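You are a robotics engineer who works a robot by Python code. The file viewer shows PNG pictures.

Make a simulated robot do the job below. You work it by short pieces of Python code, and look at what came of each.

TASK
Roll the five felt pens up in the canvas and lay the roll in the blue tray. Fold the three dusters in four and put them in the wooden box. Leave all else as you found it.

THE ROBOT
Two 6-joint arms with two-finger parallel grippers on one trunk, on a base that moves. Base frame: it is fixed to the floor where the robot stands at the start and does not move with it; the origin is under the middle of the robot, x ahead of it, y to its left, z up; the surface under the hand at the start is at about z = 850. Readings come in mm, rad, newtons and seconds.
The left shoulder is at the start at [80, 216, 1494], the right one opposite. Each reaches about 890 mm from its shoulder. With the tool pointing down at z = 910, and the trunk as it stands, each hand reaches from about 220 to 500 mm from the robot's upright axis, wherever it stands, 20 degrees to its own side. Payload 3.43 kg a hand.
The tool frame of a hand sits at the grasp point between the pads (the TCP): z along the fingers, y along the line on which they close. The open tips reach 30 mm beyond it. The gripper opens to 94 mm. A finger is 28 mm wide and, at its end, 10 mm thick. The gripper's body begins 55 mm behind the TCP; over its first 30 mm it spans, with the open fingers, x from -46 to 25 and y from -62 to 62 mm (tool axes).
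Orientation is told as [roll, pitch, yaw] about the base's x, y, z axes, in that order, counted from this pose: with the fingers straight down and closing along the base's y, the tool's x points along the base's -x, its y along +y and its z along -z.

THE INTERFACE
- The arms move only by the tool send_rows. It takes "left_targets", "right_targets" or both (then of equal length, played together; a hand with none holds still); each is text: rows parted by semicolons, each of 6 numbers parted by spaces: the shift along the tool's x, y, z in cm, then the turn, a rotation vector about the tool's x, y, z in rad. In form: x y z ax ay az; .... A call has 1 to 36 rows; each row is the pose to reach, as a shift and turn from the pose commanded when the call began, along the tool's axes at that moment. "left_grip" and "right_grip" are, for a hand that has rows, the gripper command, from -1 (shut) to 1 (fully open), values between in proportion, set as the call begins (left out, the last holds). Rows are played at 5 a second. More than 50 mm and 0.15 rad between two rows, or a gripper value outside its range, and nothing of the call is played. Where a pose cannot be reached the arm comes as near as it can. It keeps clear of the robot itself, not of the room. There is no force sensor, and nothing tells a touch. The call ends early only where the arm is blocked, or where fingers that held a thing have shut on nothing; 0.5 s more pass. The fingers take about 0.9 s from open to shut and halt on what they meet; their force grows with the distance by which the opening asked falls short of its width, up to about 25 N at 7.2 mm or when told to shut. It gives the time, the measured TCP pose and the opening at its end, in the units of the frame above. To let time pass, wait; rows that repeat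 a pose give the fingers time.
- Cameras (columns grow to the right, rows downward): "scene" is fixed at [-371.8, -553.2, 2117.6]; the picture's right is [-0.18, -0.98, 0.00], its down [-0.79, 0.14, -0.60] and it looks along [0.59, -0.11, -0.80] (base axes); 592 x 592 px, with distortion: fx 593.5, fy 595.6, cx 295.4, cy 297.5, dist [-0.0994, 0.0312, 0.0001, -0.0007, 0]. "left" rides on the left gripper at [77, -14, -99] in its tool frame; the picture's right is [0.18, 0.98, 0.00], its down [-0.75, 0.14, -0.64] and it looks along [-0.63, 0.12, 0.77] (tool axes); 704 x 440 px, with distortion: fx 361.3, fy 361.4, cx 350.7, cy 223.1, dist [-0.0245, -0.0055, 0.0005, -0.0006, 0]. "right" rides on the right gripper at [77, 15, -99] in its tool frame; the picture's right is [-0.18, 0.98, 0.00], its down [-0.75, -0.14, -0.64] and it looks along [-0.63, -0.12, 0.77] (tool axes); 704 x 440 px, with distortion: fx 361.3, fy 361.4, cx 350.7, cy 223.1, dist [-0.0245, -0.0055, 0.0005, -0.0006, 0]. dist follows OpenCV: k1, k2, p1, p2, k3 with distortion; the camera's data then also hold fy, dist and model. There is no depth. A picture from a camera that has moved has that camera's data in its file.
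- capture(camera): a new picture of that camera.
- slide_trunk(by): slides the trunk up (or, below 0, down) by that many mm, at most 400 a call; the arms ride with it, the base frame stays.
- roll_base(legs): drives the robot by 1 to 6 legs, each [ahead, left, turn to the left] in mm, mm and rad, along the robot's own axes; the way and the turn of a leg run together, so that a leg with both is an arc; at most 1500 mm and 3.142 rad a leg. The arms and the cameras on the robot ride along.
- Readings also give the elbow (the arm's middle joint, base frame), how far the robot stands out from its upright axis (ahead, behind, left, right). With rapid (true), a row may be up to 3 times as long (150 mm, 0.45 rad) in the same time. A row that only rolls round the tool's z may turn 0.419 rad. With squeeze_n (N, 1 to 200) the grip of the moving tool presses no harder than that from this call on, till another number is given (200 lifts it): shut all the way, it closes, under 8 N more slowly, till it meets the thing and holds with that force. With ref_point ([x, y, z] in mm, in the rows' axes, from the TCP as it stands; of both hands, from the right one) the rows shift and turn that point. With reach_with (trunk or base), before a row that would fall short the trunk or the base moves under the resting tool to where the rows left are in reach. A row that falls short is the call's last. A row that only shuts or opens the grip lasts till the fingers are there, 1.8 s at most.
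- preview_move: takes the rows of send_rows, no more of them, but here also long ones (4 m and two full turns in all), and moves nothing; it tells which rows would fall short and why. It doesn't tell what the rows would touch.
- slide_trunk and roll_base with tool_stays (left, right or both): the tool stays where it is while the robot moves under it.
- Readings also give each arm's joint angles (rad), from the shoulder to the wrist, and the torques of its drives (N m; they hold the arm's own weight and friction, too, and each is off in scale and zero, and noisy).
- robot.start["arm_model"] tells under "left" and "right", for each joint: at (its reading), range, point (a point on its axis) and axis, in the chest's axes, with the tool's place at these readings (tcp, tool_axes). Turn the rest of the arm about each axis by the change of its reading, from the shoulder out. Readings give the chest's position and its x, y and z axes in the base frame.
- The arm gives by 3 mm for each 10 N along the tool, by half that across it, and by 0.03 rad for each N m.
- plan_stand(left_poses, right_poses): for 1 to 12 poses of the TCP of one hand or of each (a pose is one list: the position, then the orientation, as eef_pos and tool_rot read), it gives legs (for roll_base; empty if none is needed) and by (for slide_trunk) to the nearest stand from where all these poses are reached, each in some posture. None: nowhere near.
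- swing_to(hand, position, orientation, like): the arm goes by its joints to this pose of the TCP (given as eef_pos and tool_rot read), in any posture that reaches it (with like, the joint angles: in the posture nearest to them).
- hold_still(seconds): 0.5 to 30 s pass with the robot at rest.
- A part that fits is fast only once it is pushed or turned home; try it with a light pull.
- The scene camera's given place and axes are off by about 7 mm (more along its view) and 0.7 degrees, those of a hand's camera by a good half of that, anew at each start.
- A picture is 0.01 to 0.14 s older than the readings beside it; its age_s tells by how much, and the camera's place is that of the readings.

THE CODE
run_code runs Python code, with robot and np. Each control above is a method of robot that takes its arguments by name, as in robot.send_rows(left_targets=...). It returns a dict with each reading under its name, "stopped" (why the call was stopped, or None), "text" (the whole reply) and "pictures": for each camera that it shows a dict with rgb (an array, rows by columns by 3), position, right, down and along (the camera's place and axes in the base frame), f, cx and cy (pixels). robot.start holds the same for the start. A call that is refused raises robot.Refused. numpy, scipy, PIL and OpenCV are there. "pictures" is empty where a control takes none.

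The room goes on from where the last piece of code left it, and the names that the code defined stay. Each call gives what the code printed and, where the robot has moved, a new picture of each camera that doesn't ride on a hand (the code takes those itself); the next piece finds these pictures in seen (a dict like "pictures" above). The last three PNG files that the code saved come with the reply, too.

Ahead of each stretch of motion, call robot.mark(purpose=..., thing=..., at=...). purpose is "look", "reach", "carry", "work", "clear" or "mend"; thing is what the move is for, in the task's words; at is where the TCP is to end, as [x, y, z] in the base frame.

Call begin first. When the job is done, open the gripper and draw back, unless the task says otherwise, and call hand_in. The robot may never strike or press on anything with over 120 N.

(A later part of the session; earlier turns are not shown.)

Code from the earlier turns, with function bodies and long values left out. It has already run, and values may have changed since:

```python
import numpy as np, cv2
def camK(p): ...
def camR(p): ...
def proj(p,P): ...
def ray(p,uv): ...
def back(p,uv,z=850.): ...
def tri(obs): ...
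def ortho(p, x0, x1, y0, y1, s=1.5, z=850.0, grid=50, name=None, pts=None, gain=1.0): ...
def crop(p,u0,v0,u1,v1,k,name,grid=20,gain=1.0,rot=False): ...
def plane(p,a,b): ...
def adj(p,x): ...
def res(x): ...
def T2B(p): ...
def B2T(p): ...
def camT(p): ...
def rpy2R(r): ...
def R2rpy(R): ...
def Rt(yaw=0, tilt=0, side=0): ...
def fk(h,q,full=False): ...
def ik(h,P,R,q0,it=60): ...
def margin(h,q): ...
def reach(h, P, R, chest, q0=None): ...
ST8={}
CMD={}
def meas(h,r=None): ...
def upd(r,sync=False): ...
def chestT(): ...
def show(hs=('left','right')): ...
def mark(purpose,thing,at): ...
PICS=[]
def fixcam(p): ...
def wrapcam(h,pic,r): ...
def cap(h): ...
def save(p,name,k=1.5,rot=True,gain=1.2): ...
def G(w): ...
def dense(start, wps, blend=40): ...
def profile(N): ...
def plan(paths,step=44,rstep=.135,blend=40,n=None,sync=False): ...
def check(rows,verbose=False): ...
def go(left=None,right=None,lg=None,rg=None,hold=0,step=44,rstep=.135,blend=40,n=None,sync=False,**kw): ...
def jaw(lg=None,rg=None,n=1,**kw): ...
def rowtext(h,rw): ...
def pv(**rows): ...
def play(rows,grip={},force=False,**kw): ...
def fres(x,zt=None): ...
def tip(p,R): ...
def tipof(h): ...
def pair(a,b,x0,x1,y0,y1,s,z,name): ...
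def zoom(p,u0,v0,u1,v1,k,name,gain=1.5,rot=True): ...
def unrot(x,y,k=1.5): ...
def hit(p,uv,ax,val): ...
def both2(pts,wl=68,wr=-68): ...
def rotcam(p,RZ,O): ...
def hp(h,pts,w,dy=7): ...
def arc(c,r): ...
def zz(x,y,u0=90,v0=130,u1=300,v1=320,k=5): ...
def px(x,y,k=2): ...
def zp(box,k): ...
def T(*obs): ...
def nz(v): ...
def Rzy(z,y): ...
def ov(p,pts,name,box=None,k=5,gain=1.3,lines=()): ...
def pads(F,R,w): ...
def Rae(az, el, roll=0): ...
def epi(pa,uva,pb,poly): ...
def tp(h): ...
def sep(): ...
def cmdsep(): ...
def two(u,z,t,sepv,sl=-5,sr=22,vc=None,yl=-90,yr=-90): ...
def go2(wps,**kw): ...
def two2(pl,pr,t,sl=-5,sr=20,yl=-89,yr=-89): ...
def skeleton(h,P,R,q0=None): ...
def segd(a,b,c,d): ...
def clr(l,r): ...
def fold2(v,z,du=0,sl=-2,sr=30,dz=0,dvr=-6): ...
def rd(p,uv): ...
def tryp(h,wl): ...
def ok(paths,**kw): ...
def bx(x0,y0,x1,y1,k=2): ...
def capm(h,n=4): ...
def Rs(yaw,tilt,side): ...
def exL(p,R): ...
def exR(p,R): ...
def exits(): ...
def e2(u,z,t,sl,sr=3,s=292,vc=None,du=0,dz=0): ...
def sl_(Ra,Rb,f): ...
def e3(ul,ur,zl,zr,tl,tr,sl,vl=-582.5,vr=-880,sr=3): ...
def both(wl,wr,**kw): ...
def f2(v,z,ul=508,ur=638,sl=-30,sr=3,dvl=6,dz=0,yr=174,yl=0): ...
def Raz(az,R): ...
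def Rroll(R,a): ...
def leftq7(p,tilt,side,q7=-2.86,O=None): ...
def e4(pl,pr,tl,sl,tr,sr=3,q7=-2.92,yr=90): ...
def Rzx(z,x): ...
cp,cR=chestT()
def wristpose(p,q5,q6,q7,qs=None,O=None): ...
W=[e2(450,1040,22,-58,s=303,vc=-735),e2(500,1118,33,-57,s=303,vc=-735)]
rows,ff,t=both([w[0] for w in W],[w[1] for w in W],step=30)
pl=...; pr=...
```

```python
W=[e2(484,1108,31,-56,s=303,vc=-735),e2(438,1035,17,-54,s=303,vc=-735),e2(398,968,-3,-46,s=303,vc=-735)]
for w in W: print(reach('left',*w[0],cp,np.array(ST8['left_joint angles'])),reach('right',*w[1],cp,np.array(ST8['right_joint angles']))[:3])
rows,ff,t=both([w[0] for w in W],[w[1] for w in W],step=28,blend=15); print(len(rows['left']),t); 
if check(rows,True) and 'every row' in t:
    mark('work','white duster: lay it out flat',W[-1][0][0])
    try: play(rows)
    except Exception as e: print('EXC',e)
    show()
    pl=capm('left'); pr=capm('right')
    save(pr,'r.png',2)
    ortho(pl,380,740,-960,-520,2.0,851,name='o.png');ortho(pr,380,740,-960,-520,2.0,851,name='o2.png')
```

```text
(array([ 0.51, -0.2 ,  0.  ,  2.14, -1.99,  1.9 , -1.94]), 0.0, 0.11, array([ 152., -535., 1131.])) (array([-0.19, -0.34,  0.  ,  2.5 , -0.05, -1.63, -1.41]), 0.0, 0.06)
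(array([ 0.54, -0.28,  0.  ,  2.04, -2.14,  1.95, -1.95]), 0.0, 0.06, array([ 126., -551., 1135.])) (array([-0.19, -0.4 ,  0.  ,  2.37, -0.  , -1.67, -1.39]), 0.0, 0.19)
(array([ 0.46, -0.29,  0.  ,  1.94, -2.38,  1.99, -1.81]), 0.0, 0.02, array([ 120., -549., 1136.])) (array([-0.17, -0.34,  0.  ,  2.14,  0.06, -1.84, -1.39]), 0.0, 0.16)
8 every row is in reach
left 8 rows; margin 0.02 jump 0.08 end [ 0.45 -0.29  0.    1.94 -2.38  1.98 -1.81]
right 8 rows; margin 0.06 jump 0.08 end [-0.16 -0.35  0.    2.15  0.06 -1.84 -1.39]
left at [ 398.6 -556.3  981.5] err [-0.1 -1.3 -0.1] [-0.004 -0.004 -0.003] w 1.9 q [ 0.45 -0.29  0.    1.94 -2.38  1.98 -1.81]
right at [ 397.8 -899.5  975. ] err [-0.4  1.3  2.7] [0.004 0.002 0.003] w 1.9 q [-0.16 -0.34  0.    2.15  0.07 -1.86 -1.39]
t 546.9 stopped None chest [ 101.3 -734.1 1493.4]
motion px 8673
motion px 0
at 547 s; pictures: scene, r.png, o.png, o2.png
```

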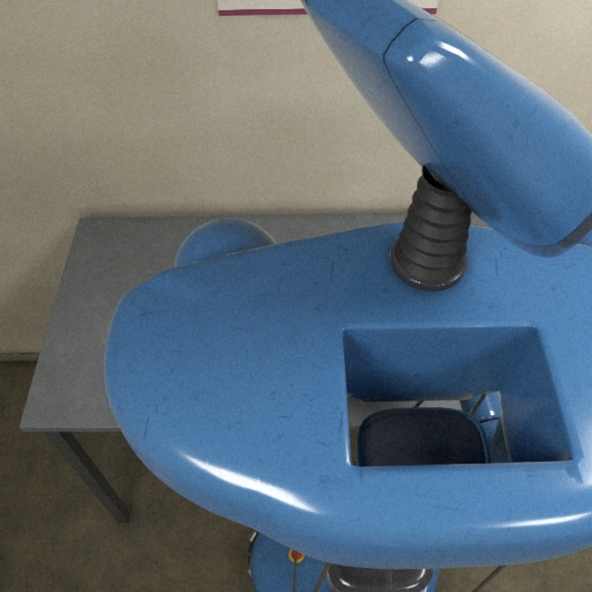

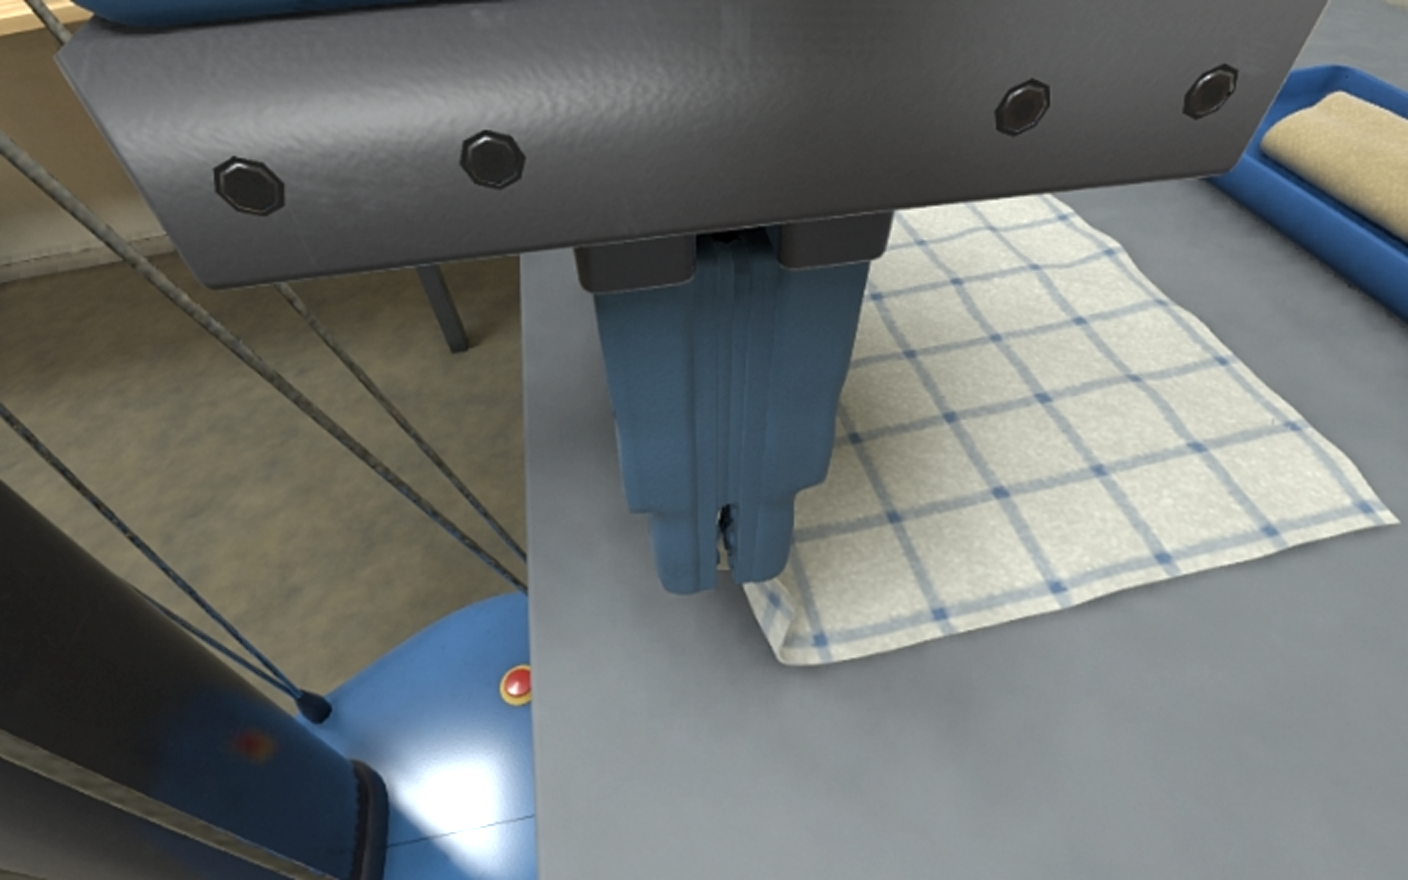

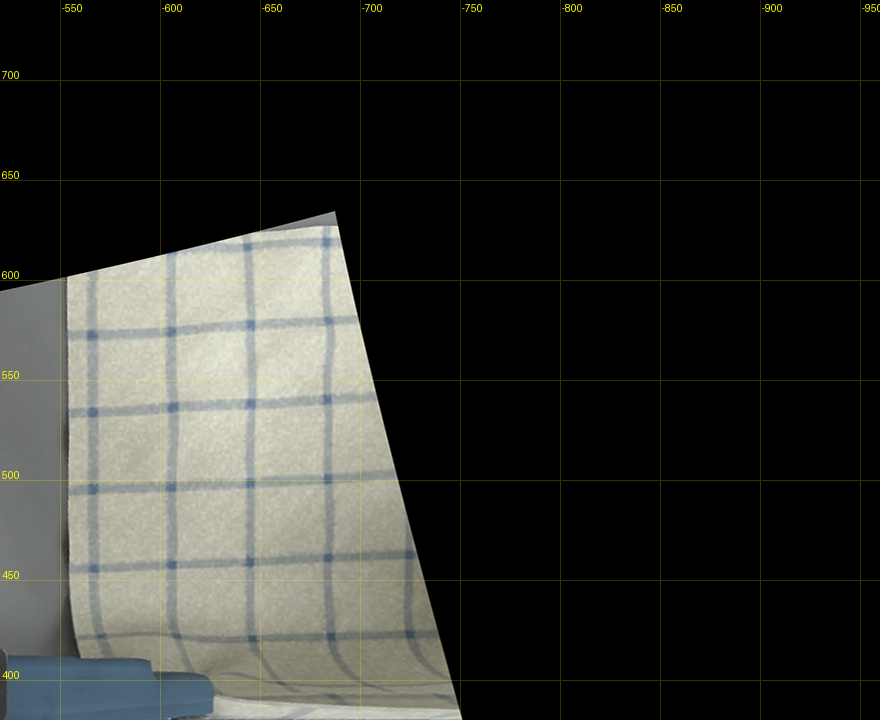

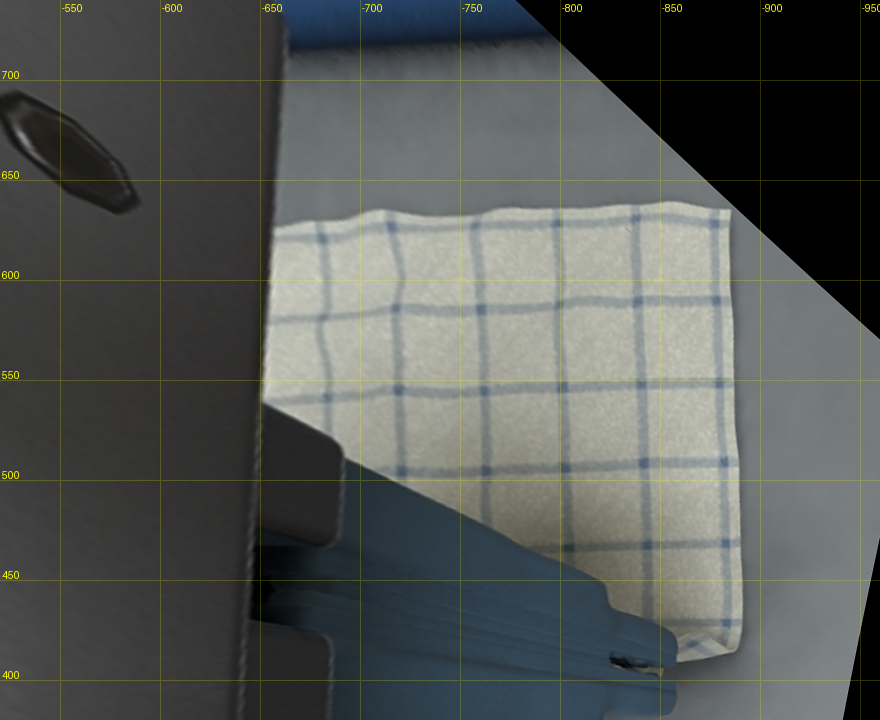

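```python
pl=capm('left'); save(pl,'l.png',2)
old=PICS[-13]; print(old['hand'],old['toolP'].round(), [ (p['hand'],p['toolP'].round()) for p in PICS[-22:-10]])
save(fixcam(PICS[-17]),'l0.png',2)
```

```text
motion px 0
right [ 498. -900. 1123.] [('right', array([ 417., -900.,  980.])), ('right', array([ 417., -900.,  980.])), ('left', array([ 495., -554., 1125.])), ('left', array([ 495., -554., 1125.])), ('left', array([ 495., -554., 1125.])), ('left', array([ 495., -554., 1125.])), ('right', array([ 498., -900., 1123.])), ('right', array([ 498., -900., 1123.])), ('right', array([ 498., -900., 1123.])), ('right', array([ 498., -900., 1123.])), ('left', array([ 399., -556.,  982.])), ('left', array([ 399., -556.,  982.]))]
at 547 s; pictures: l.png, l0.png
```

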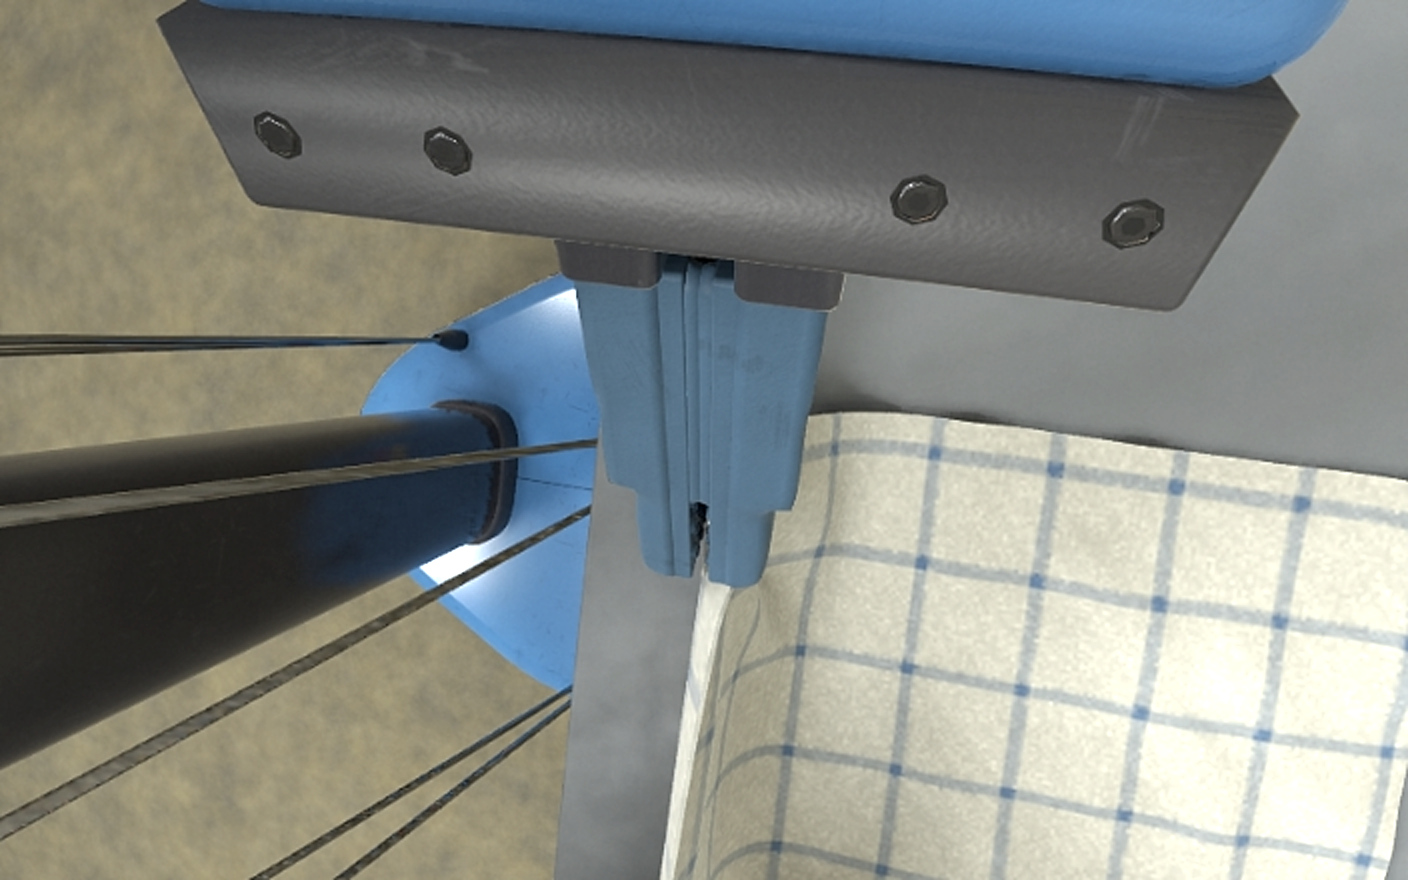

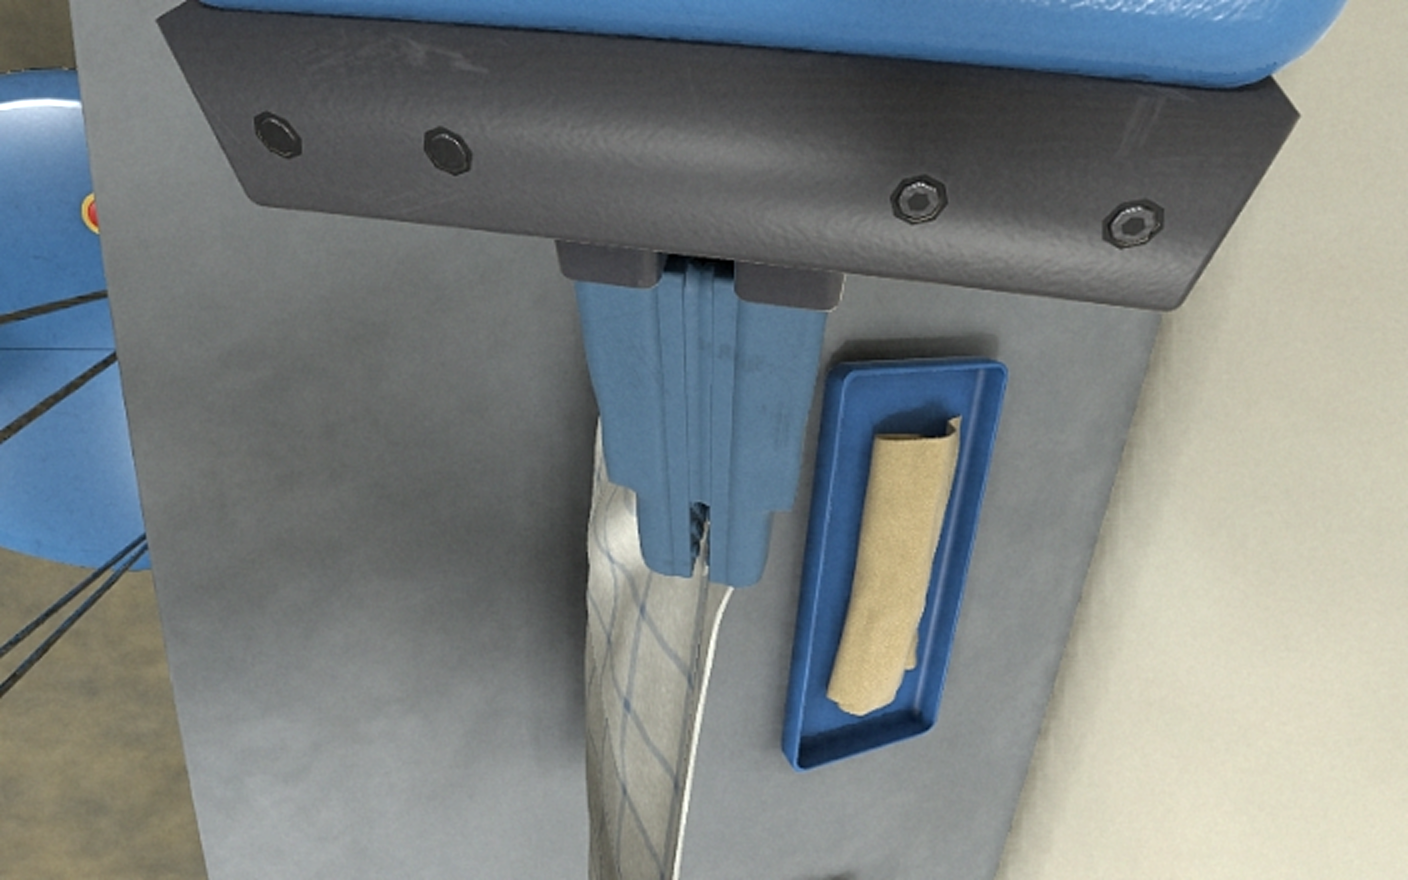

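```python
p0=fixcam(PICS[-17]); print(p0['toolP'].round())
def online(p,uv,A,B):
    o=p['position'];d=rd(p,uv);A=np.array(A,float);e=nz(np.array(B,float)-A)
    t=np.linalg.lstsq(np.c_[d,-e],A-o,rcond=None)[0];return (o+t[0]*d).round(1),round(float(np.linalg.norm(o+t[0]*d-A-t[1]*e)),1)
for q in [(692,672),(677,790),(665,878)]:
    print(online(p0,px(*q),[500,-584,1112],[500,-886,1112]))
ph=[p for p in PICS if p['hand']=='left' and abs(p['toolP'][2]-1239.4)<2][-1]; ph=fixcam(ph)
for q in [(686,661),(675,768),(662,850)]:
    print(online(ph,px(*q),[656,-585,1226],[656,-887,1226]))
zoom(ph,*bx(560,480,820,880),4,'z1.png',1.2); zoom(pl,*bx(600,480,860,880),4,'z2.png',1.0)
```

```text
[ 495. -554. 1125.]
(array([ 502.5, -613.7, 1113.3]), 2.8)
(array([ 502.2, -647.5, 1113.1]), 2.4)
(array([ 501.7, -676. , 1112.9]), 1.9)
(array([ 659.1, -615.6, 1228.4]), 3.9)
(array([ 658.9, -648.7, 1228.3]), 3.7)
(array([ 657.8, -678.1, 1227.4]), 2.2)
at 547 s; pictures: z1.png, z2.png
```

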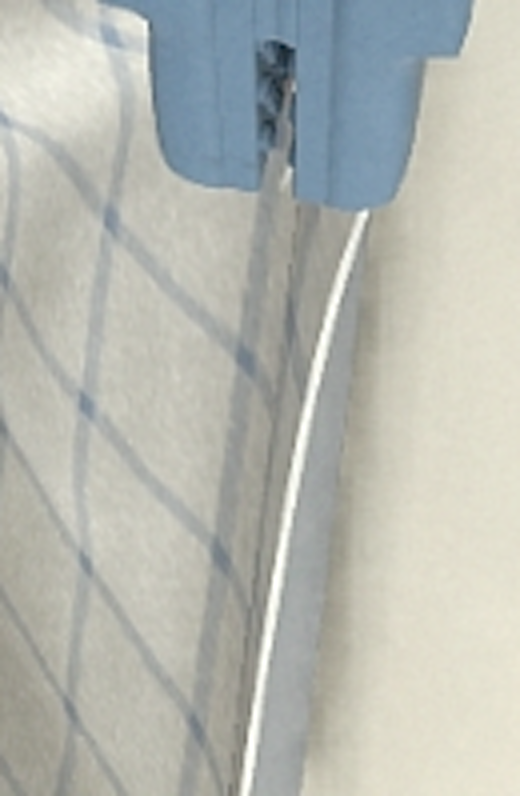

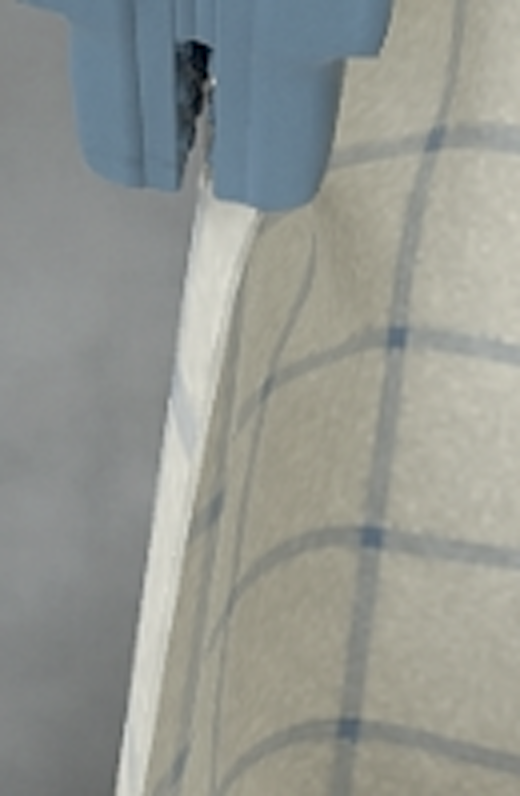

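```python
W=[e3(448,460,985,985,3,3,-52,vl=-578,vr=-881),e3(526,540,962,962,-2,-2,-52,vl=-571,vr=-875),e3(566,580,911,911,-7,-10,-47,vl=-568,vr=-872)]
rows,ff,t=both([w[0] for w in W],[w[1] for w in W],step=30); print(len(rows['left']),t); 
if check(rows,True) and 'every row' in t:
    mark('work','white duster: first fold',W[-1][0][0])
    try: play(rows)
    except Exception as e: print('EXC',e)
    show()
    pl=capm('left'); pr=capm('right')
    save(pl,'l.png',2);save(pr,'r.png',2)
    ortho(pl,420,700,-760,-500,3.0,851,name='o.png')
```

```text
9 every row is in reach
left 9 rows; margin 0.03 jump 0.13 end [ 0.3   0.22  0.    1.19 -2.39  1.76 -1.81]
right 9 rows; margin 0.17 jump 0.16 end [-0.12  0.23  0.    1.35  0.07 -1.75 -1.47]
left at [ 567.4 -541.2  924.8] err [-0.2 -1.9  0.8] [-0.004 -0.003 -0.003] w 1.9 q [ 0.3   0.22  0.    1.2  -2.38  1.77 -1.81]
right at [ 580.8 -884.7  915.8] err [-0.4  1.5  0.7] [0.005 0.    0.001] w 1.9 q [-0.12  0.23  0.    1.36  0.08 -1.75 -1.48]
t 549.1 stopped None chest [ 101.8 -734.1 1493.4]
motion px 29293
motion px 0
at 549 s; pictures: scene, l.png, r.png, o.png
```

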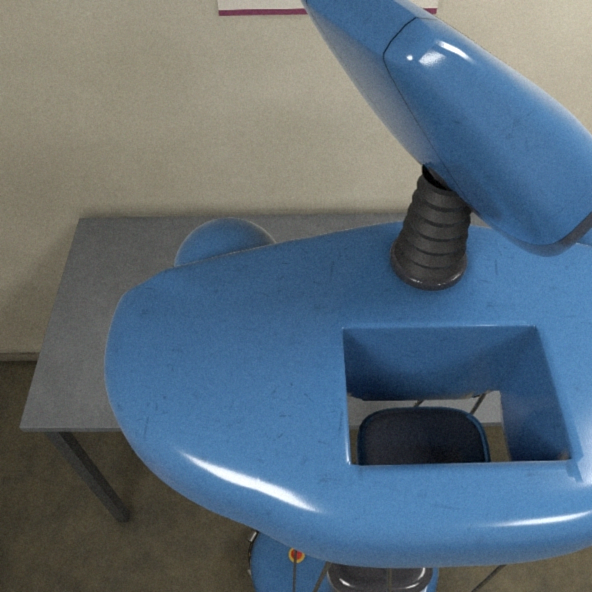

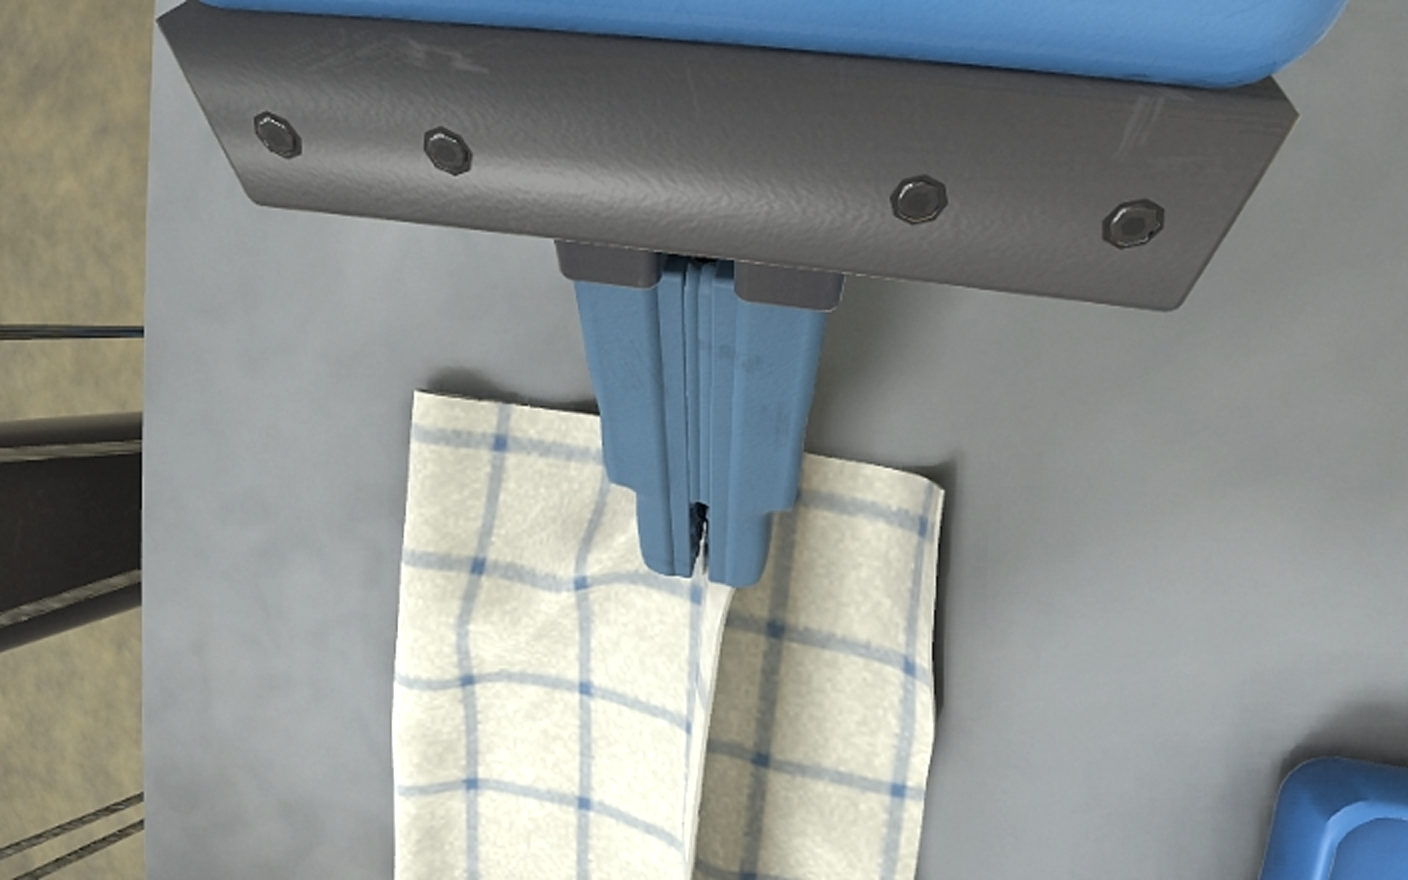

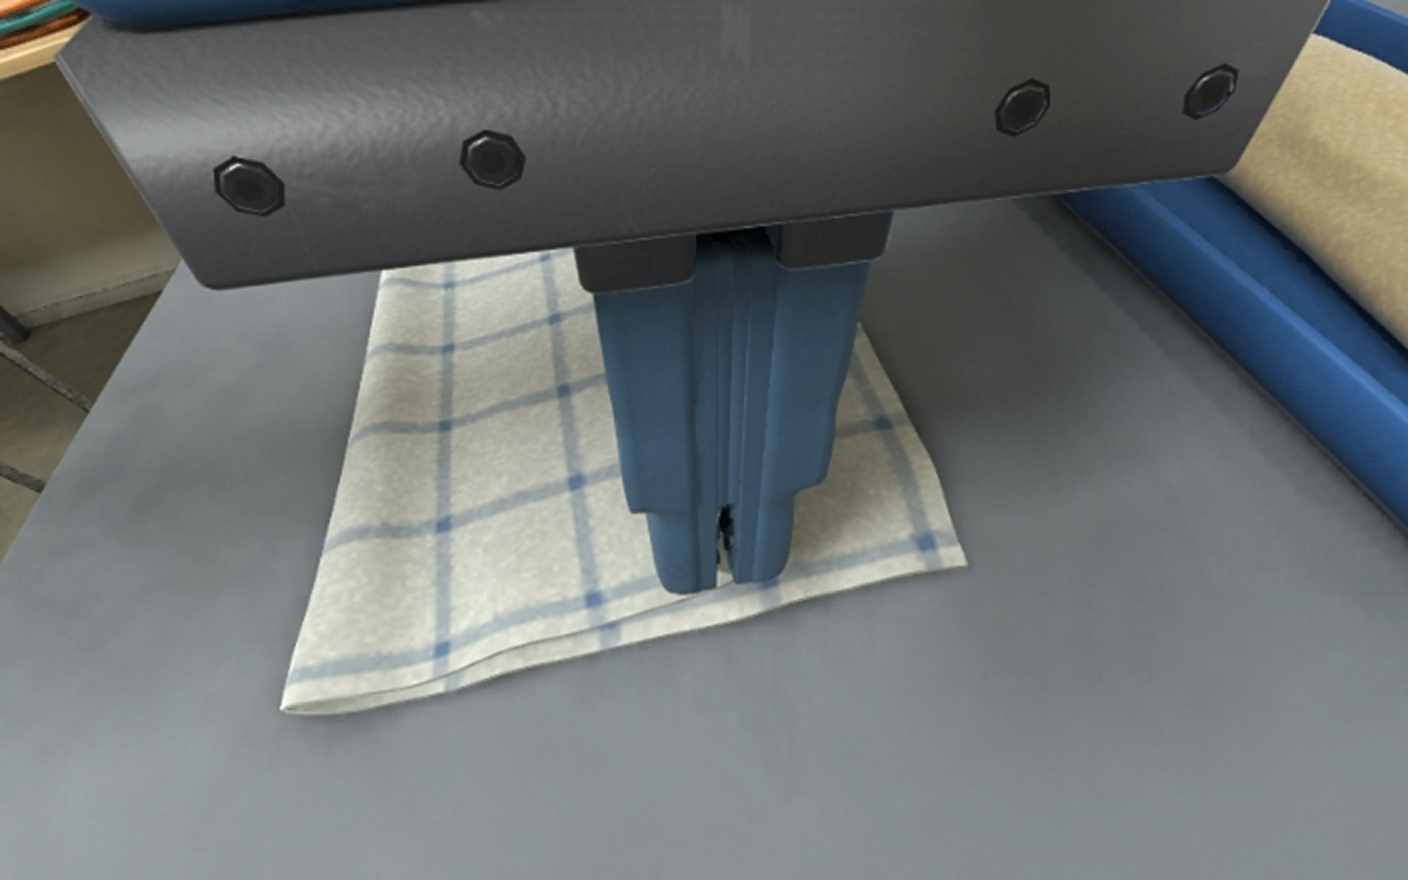

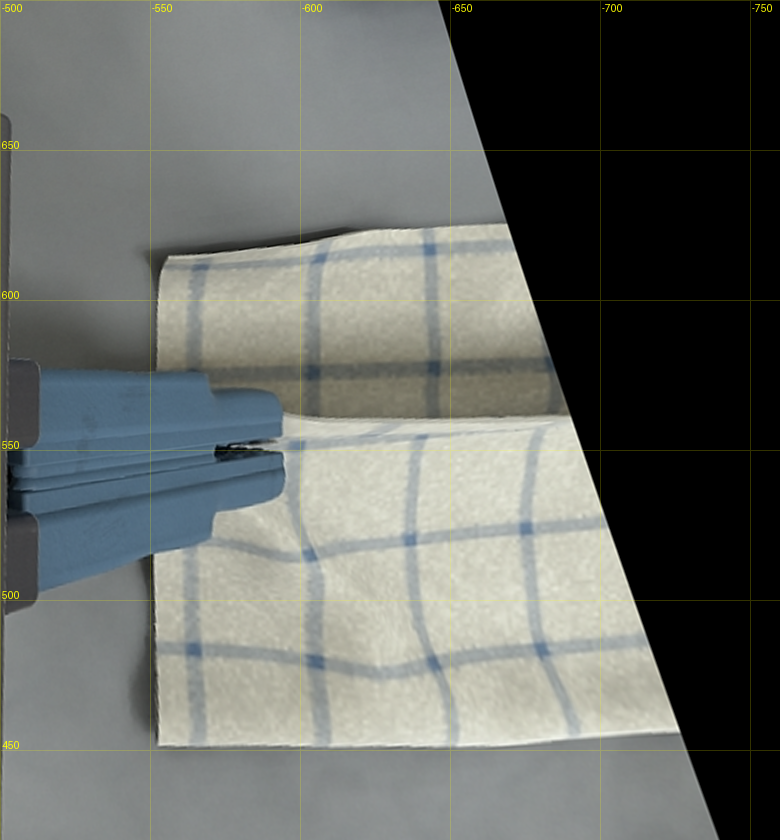

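```python
W=[e3(582,586,908,907,-8,-11,-46,vl=-571,vr=-873)]
rows,ff,t=both([w[0] for w in W],[w[1] for w in W],step=12); print(len(rows['left']),t); 
if check(rows,True) and 'every row' in t:
    mark('work','white duster: first fold',W[-1][0][0])
    try: play(rows)
    except Exception as e: print('EXC',e)
    show()
    pl=capm('left');pl=capm('left'); pr=capm('right')
    save(pl,'l.png',2)
    ortho(pl,420,700,-760,-500,3.0,853,name='o.png');ortho(pr,420,700,-930,-700,3.0,853,name='o2.png')
    print(pl['position'],pr['position'])
```

```text
2 every row is in reach
left 2 rows; margin 0.26 jump 0.05 end [ 0.28  0.28  0.    1.12 -2.4   1.74 -1.8 ]
right 2 rows; margin 0.26 jump 0.04 end [-0.11  0.26  0.    1.3   0.08 -1.74 -1.48]
left at [ 583.6 -544.2  922.3] err [-0.3 -1.7  0.8] [-0.005 -0.006 -0.001] w 1.9 q [ 0.28  0.27  0.    1.12 -2.4   1.74 -1.8 ]
right at [ 587.2 -886.4  911.6] err [-0.1  0.8  0.5] [ 0.005 -0.     0.002] w 1.9 q [-0.11  0.26  0.    1.3   0.08 -1.74 -1.48]
t 549.9 stopped None chest [ 101.8 -734.2 1493.4]
motion px 75611
motion px 37
motion px 0
[ 614.58179767 -528.14178497 1046.82084261] [ 591.86459543 -969.79149615 1001.39339053]
at 550 s; pictures: scene, l.png, o.png, o2.png
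```

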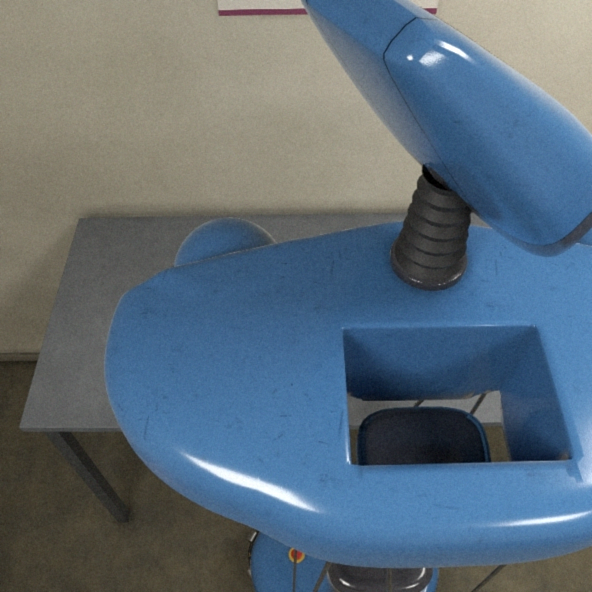

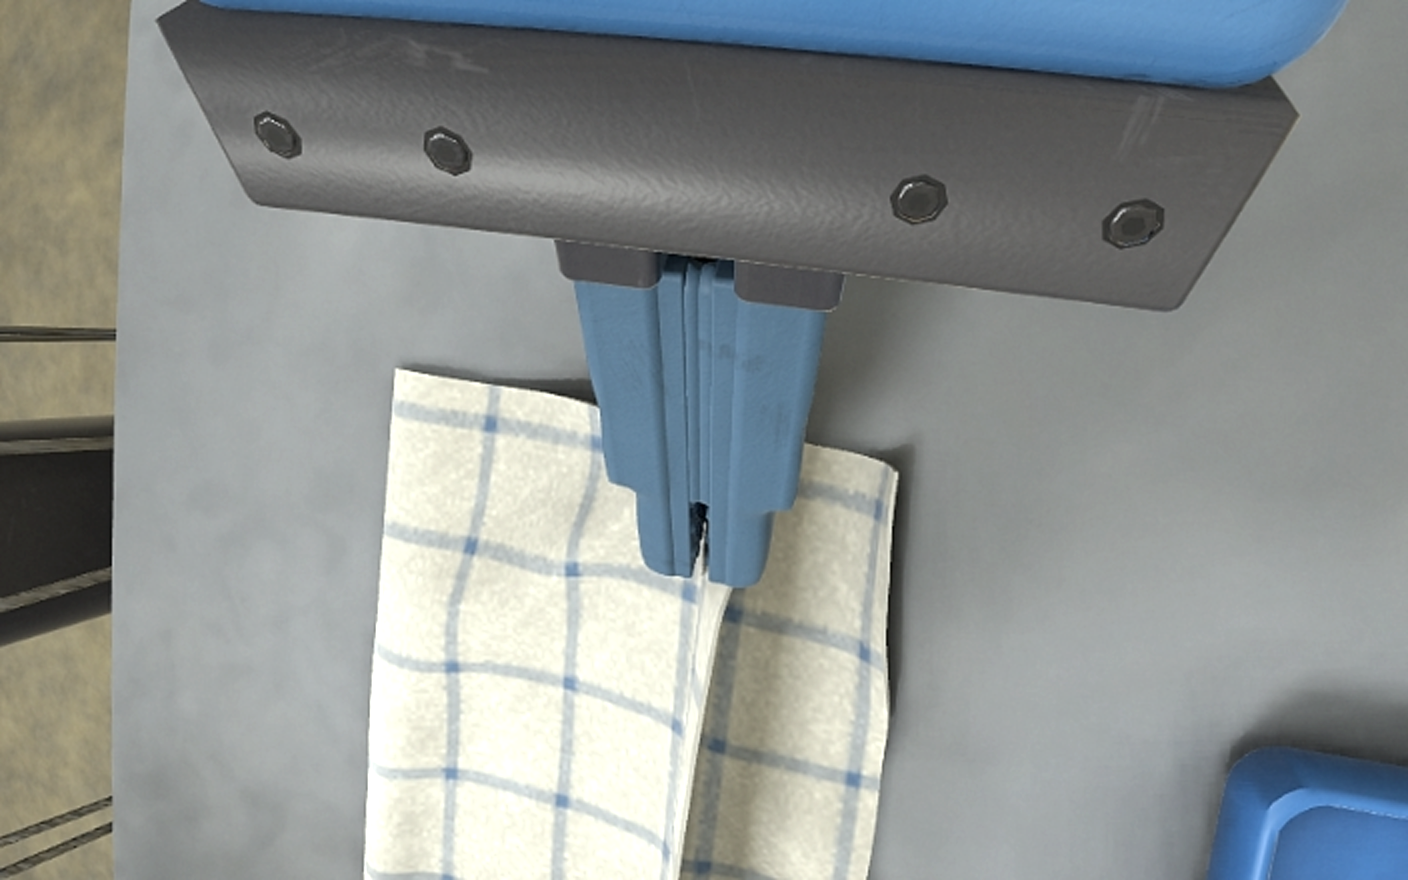

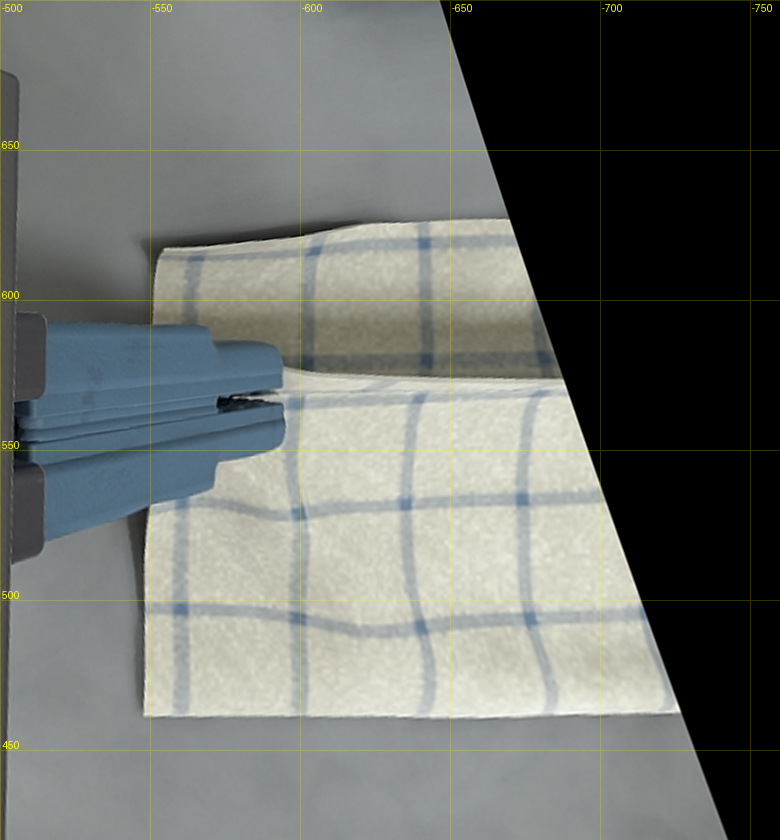

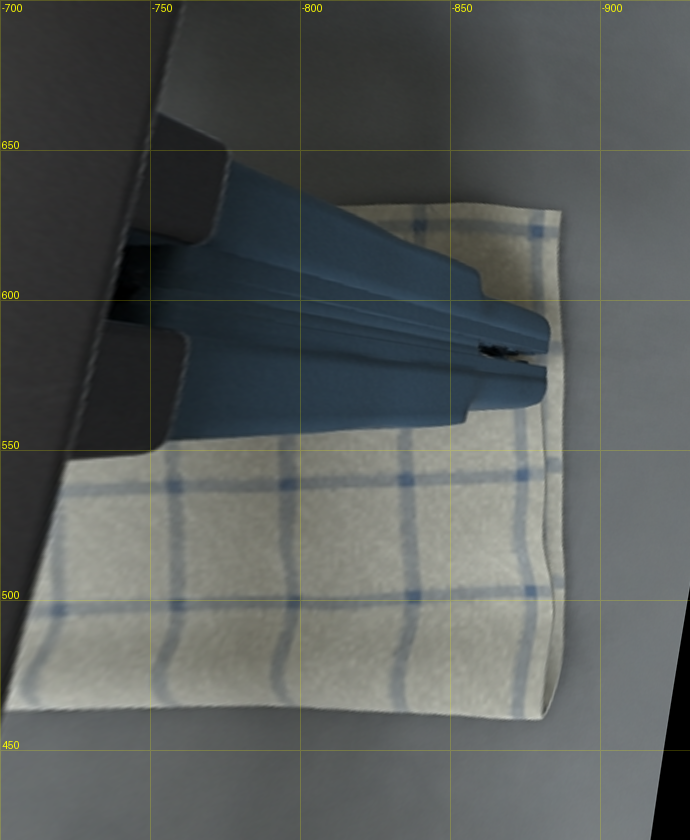

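```python
W=[e3(599,605,876,881,-10,-14,-42,vl=-571,vr=-869)]
rows,ff,t=both([w[0] for w in W],[w[1] for w in W],step=16); print(len(rows['left']),t); 
print('tips',[ (w[0]+30*w[1][:,2]).round(1) for w in W[0]])
def lowest(w,open_=0):
    P,R=w;return min((P+R@[x,y,30])[2] for x in(-14,14) for y in(-10-open_/2,10+open_/2))
print([round(lowest(w,22),1) for w in W[0]],[round(lowest(w,2),1) for w in W[0]])
```

```text
3 every row is in reach
tips [array([ 597.8, -563.6,  869.4]), array([ 599.3, -881.7,  855.9])]
[np.float64(856.5), np.float64(850.1)] [np.float64(858.3), np.float64(852.5)]
at 550 s; pictures: scene
```

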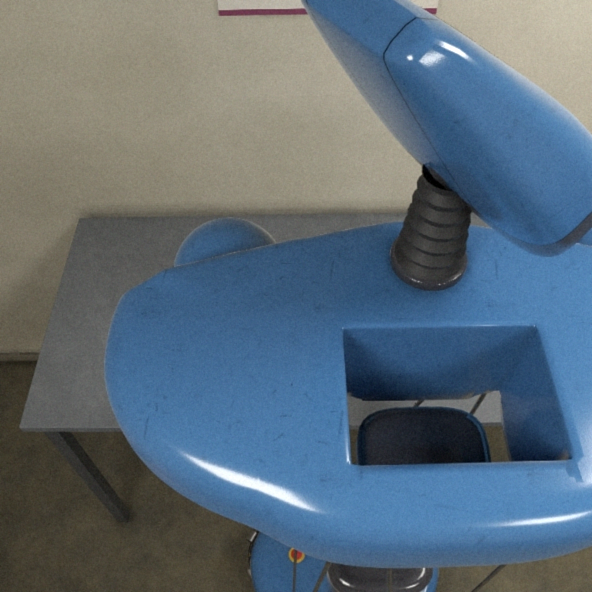

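```python
W=[e3(599,603,876,885,-10,-14,-42,vl=-571,vr=-869)]
mark('work','white duster: first fold',W[-1][0][0])
try:
    go(left=[W[0][0]],right=[W[0][1]],step=16)
    jaw(lg=22,rg=22,n=1)
    PL,RL_=CMD['left'];PR,RR_=CMD['right']
    wl=[(PL+[22,0,3],RL_),(PL+[42,0,16],RL_),(PL+[44,10,80],Rs(90,0,-46))]
    wr=[(PR+[22,0,3],RR_),(PR+[42,0,16],RR_),(PR+[30,10,80],Rs(105,-4,3))]
    mark('clear','white duster',wl[-1][0])
    go(left=wl,right=wr,step=24,blend=12,sync=True)
except Exception as e: print('EXC',e)
show()
pl=capm('left');pl=capm('left'); pr=capm('right')
save(pl,'l.png',2)
ortho(pl,420,700,-930,-500,2.5,853,name='o.png');ortho(pr,420,700,-930,-500,2.5,853,name='o2.png')
```

```text
left at [ 646.4 -534.   972. ] err [ 0.7 -0.5  0.6] [ 0.004 -0.001 -0.   ] w 21.9 q [ 0.27  0.38  0.    1.14 -2.37  1.73 -1.81]
right at [ 634.3 -872.9  969. ] err [-0.2  0.3 -0. ] [0.003 0.008 0.001] w 21.9 q [-0.13  0.33  0.    1.4   0.07 -1.79 -1.68]
t 553.2 stopped None chest [ 102.7 -733.9 1493.4]
motion px 0
motion px 0
motion px 29902
at 553 s; pictures: scene, l.png, o.png, o2.png
```

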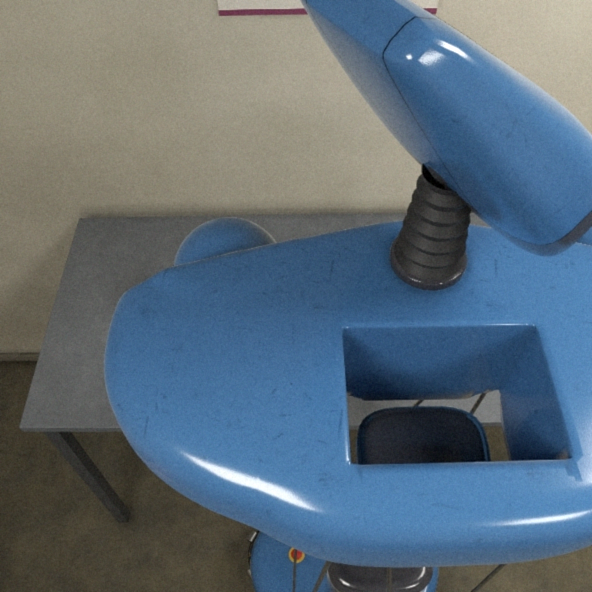

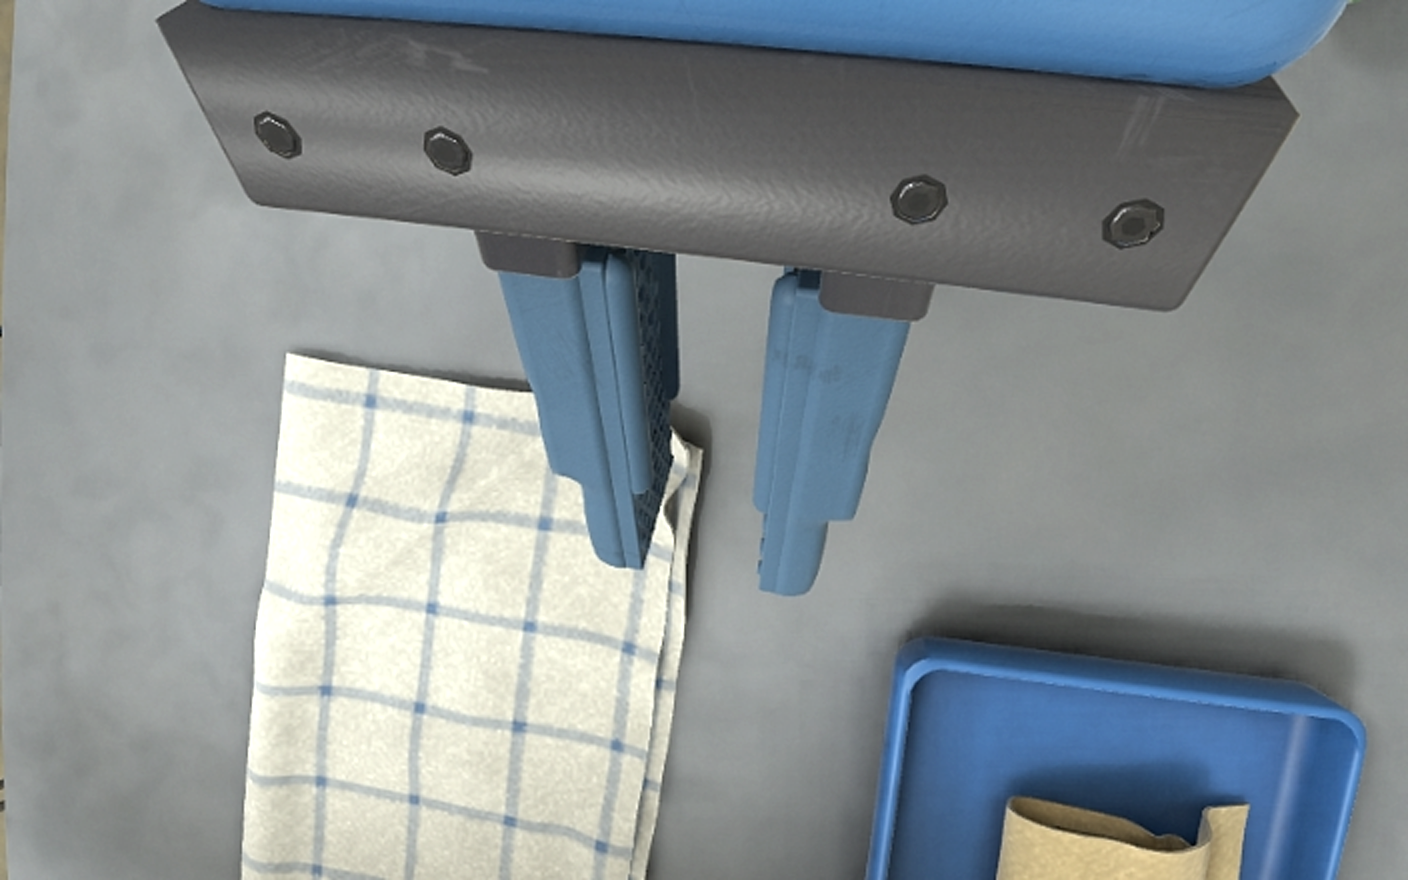

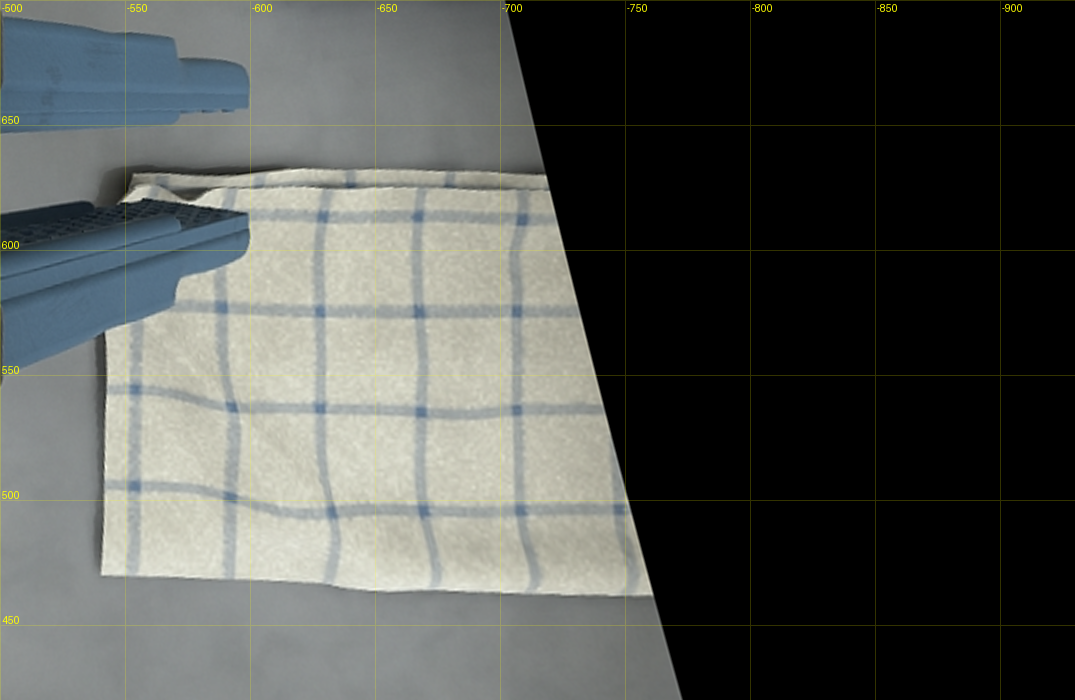

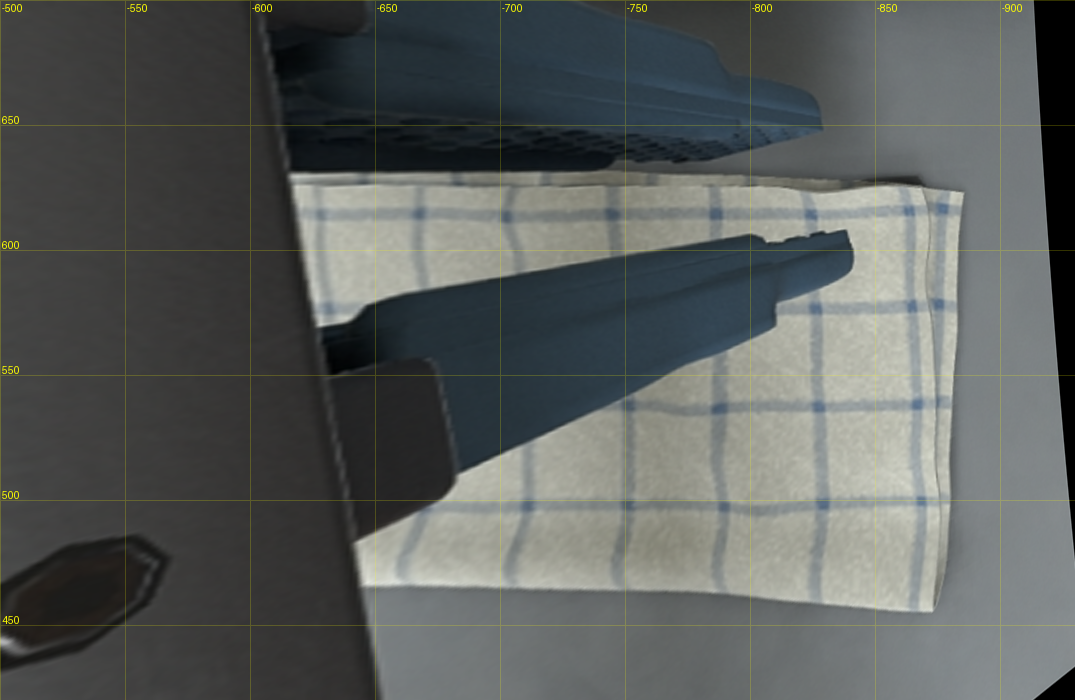

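```python
pr=capm('right'); ortho(pr,430,650,-920,-780,5,853,name='o2.png')
qU=np.array([-0.8,0,0,1.9,0,-1.9,-0.8])
def skeleton(h,P,R,q0=None):
    ch=chestT()[0];q,e=ik(h,P-ch,R,q0 if q0 is not None else (QSEED[h] if h in QSEED else ST8[h+'_joint angles']),200)
    p,r,pts,axs=fk(h,q,True)
    return q,e,pts[3]+ch,pts[5]+ch,P-55*R[:,2]
QSEED={'left':qU}
for z in (851,905):
    for yaw in (0,-3):
        w=tip([477,-860,z],Rt(yaw,0,0)); print(z,yaw,reach('left',*w,cp,qU))
wS=tip([477,-860,851],Rt(-2,0,0)); wS2=tip([477,-858,860],Rt(-2,8,-30))
for pr_,Rr_ in [([625,-960,930],Rt(176,0,3)),([640,-940,930],Rt(176,0,10)),([620,-930,920],Rt(170,0,20)),([607,-860,851],Rt(176,0,2))]:
    w=tip(pr_,Rr_); print(pr_,clr(wS,w),clr(wS2,w))
```

```text
motion px 24
851 0 (array([-0.86,  0.29,  0.  ,  1.17,  0.  , -1.46,  0.86]), 0.0, 0.55, array([ 273., -624., 1157.]))
851 -3 (array([-0.86,  0.29,  0.  ,  1.17,  0.  , -1.46,  0.81]), 0.0, 0.55, array([ 273., -624., 1157.]))
905 0 (array([-0.86,  0.27,  0.  ,  1.37,  0.  , -1.64,  0.86]), 0.0, 0.37, array([ 268., -618., 1154.]))
905 -3 (array([-0.86,  0.27,  0.  ,  1.37,  0.  , -1.64,  0.81]), 0.0, 0.37, array([ 268., -618., 1154.]))
[625, -960, 930] {'el': 0.0, 'er': 22.6, 'ml': 0.54, 'mr': 0.0, 'ff': 127, 'fh': 183, 'hf': 127, 'hh': 181, 'q7': (np.float64(0.82), np.float64(-3.0))} {'el': 0.0, 'er': 22.6, 'ml': 0.97, 'mr': 0.0, 'ff': 241, 'fh': 288, 'hf': 240, 'hh': 233, 'q7': (np.float64(0.55), np.float64(-3.0))}
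[640, -940, 930] {'el': 0.0, 'er': 22.9, 'ml': 0.54, 'mr': 0.0, 'ff': 132, 'fh': 194, 'hf': 132, 'hh': 189, 'q7': (np.float64(0.82), np.float64(-3.0))} {'el': 0.0, 'er': 22.9, 'ml': 0.97, 'mr': 0.0, 'ff': 246, 'fh': 293, 'hf': 245, 'hh': 237, 'q7': (np.float64(0.55), np.float64(-3.0))}
[620, -930, 920] {'el': 0.0, 'er': 13.1, 'ml': 0.54, 'mr': 0.0, 'ff': 142, 'fh': 188, 'hf': 142, 'hh': 174, 'q7': (np.float64(0.82), np.float64(-3.0))} {'el': 0.0, 'er': 13.1, 'ml': 0.97, 'mr': 0.0, 'ff': 258, 'fh': 286, 'hf': 254, 'hh': 221, 'q7': (np.float64(0.55), np.float64(-3.0))}
[607, -860, 851] {'el': 0.0, 'er': 0.0, 'ml': 0.54, 'mr': 0.12, 'ff': 41, 'fh': 130, 'hf': 41, 'hh': 130, 'q7': (np.float64(0.82), np.float64(-2.89))} {'el': 0.0, 'er': 0.0, 'ml': 0.97, 'mr': 0.12, 'ff': 163, 'fh': 205, 'hf': 159, 'hh': 149, 'q7': (np.float64(0.55), np.float64(-2.89))}
at 553 s; pictures: o2.png
```

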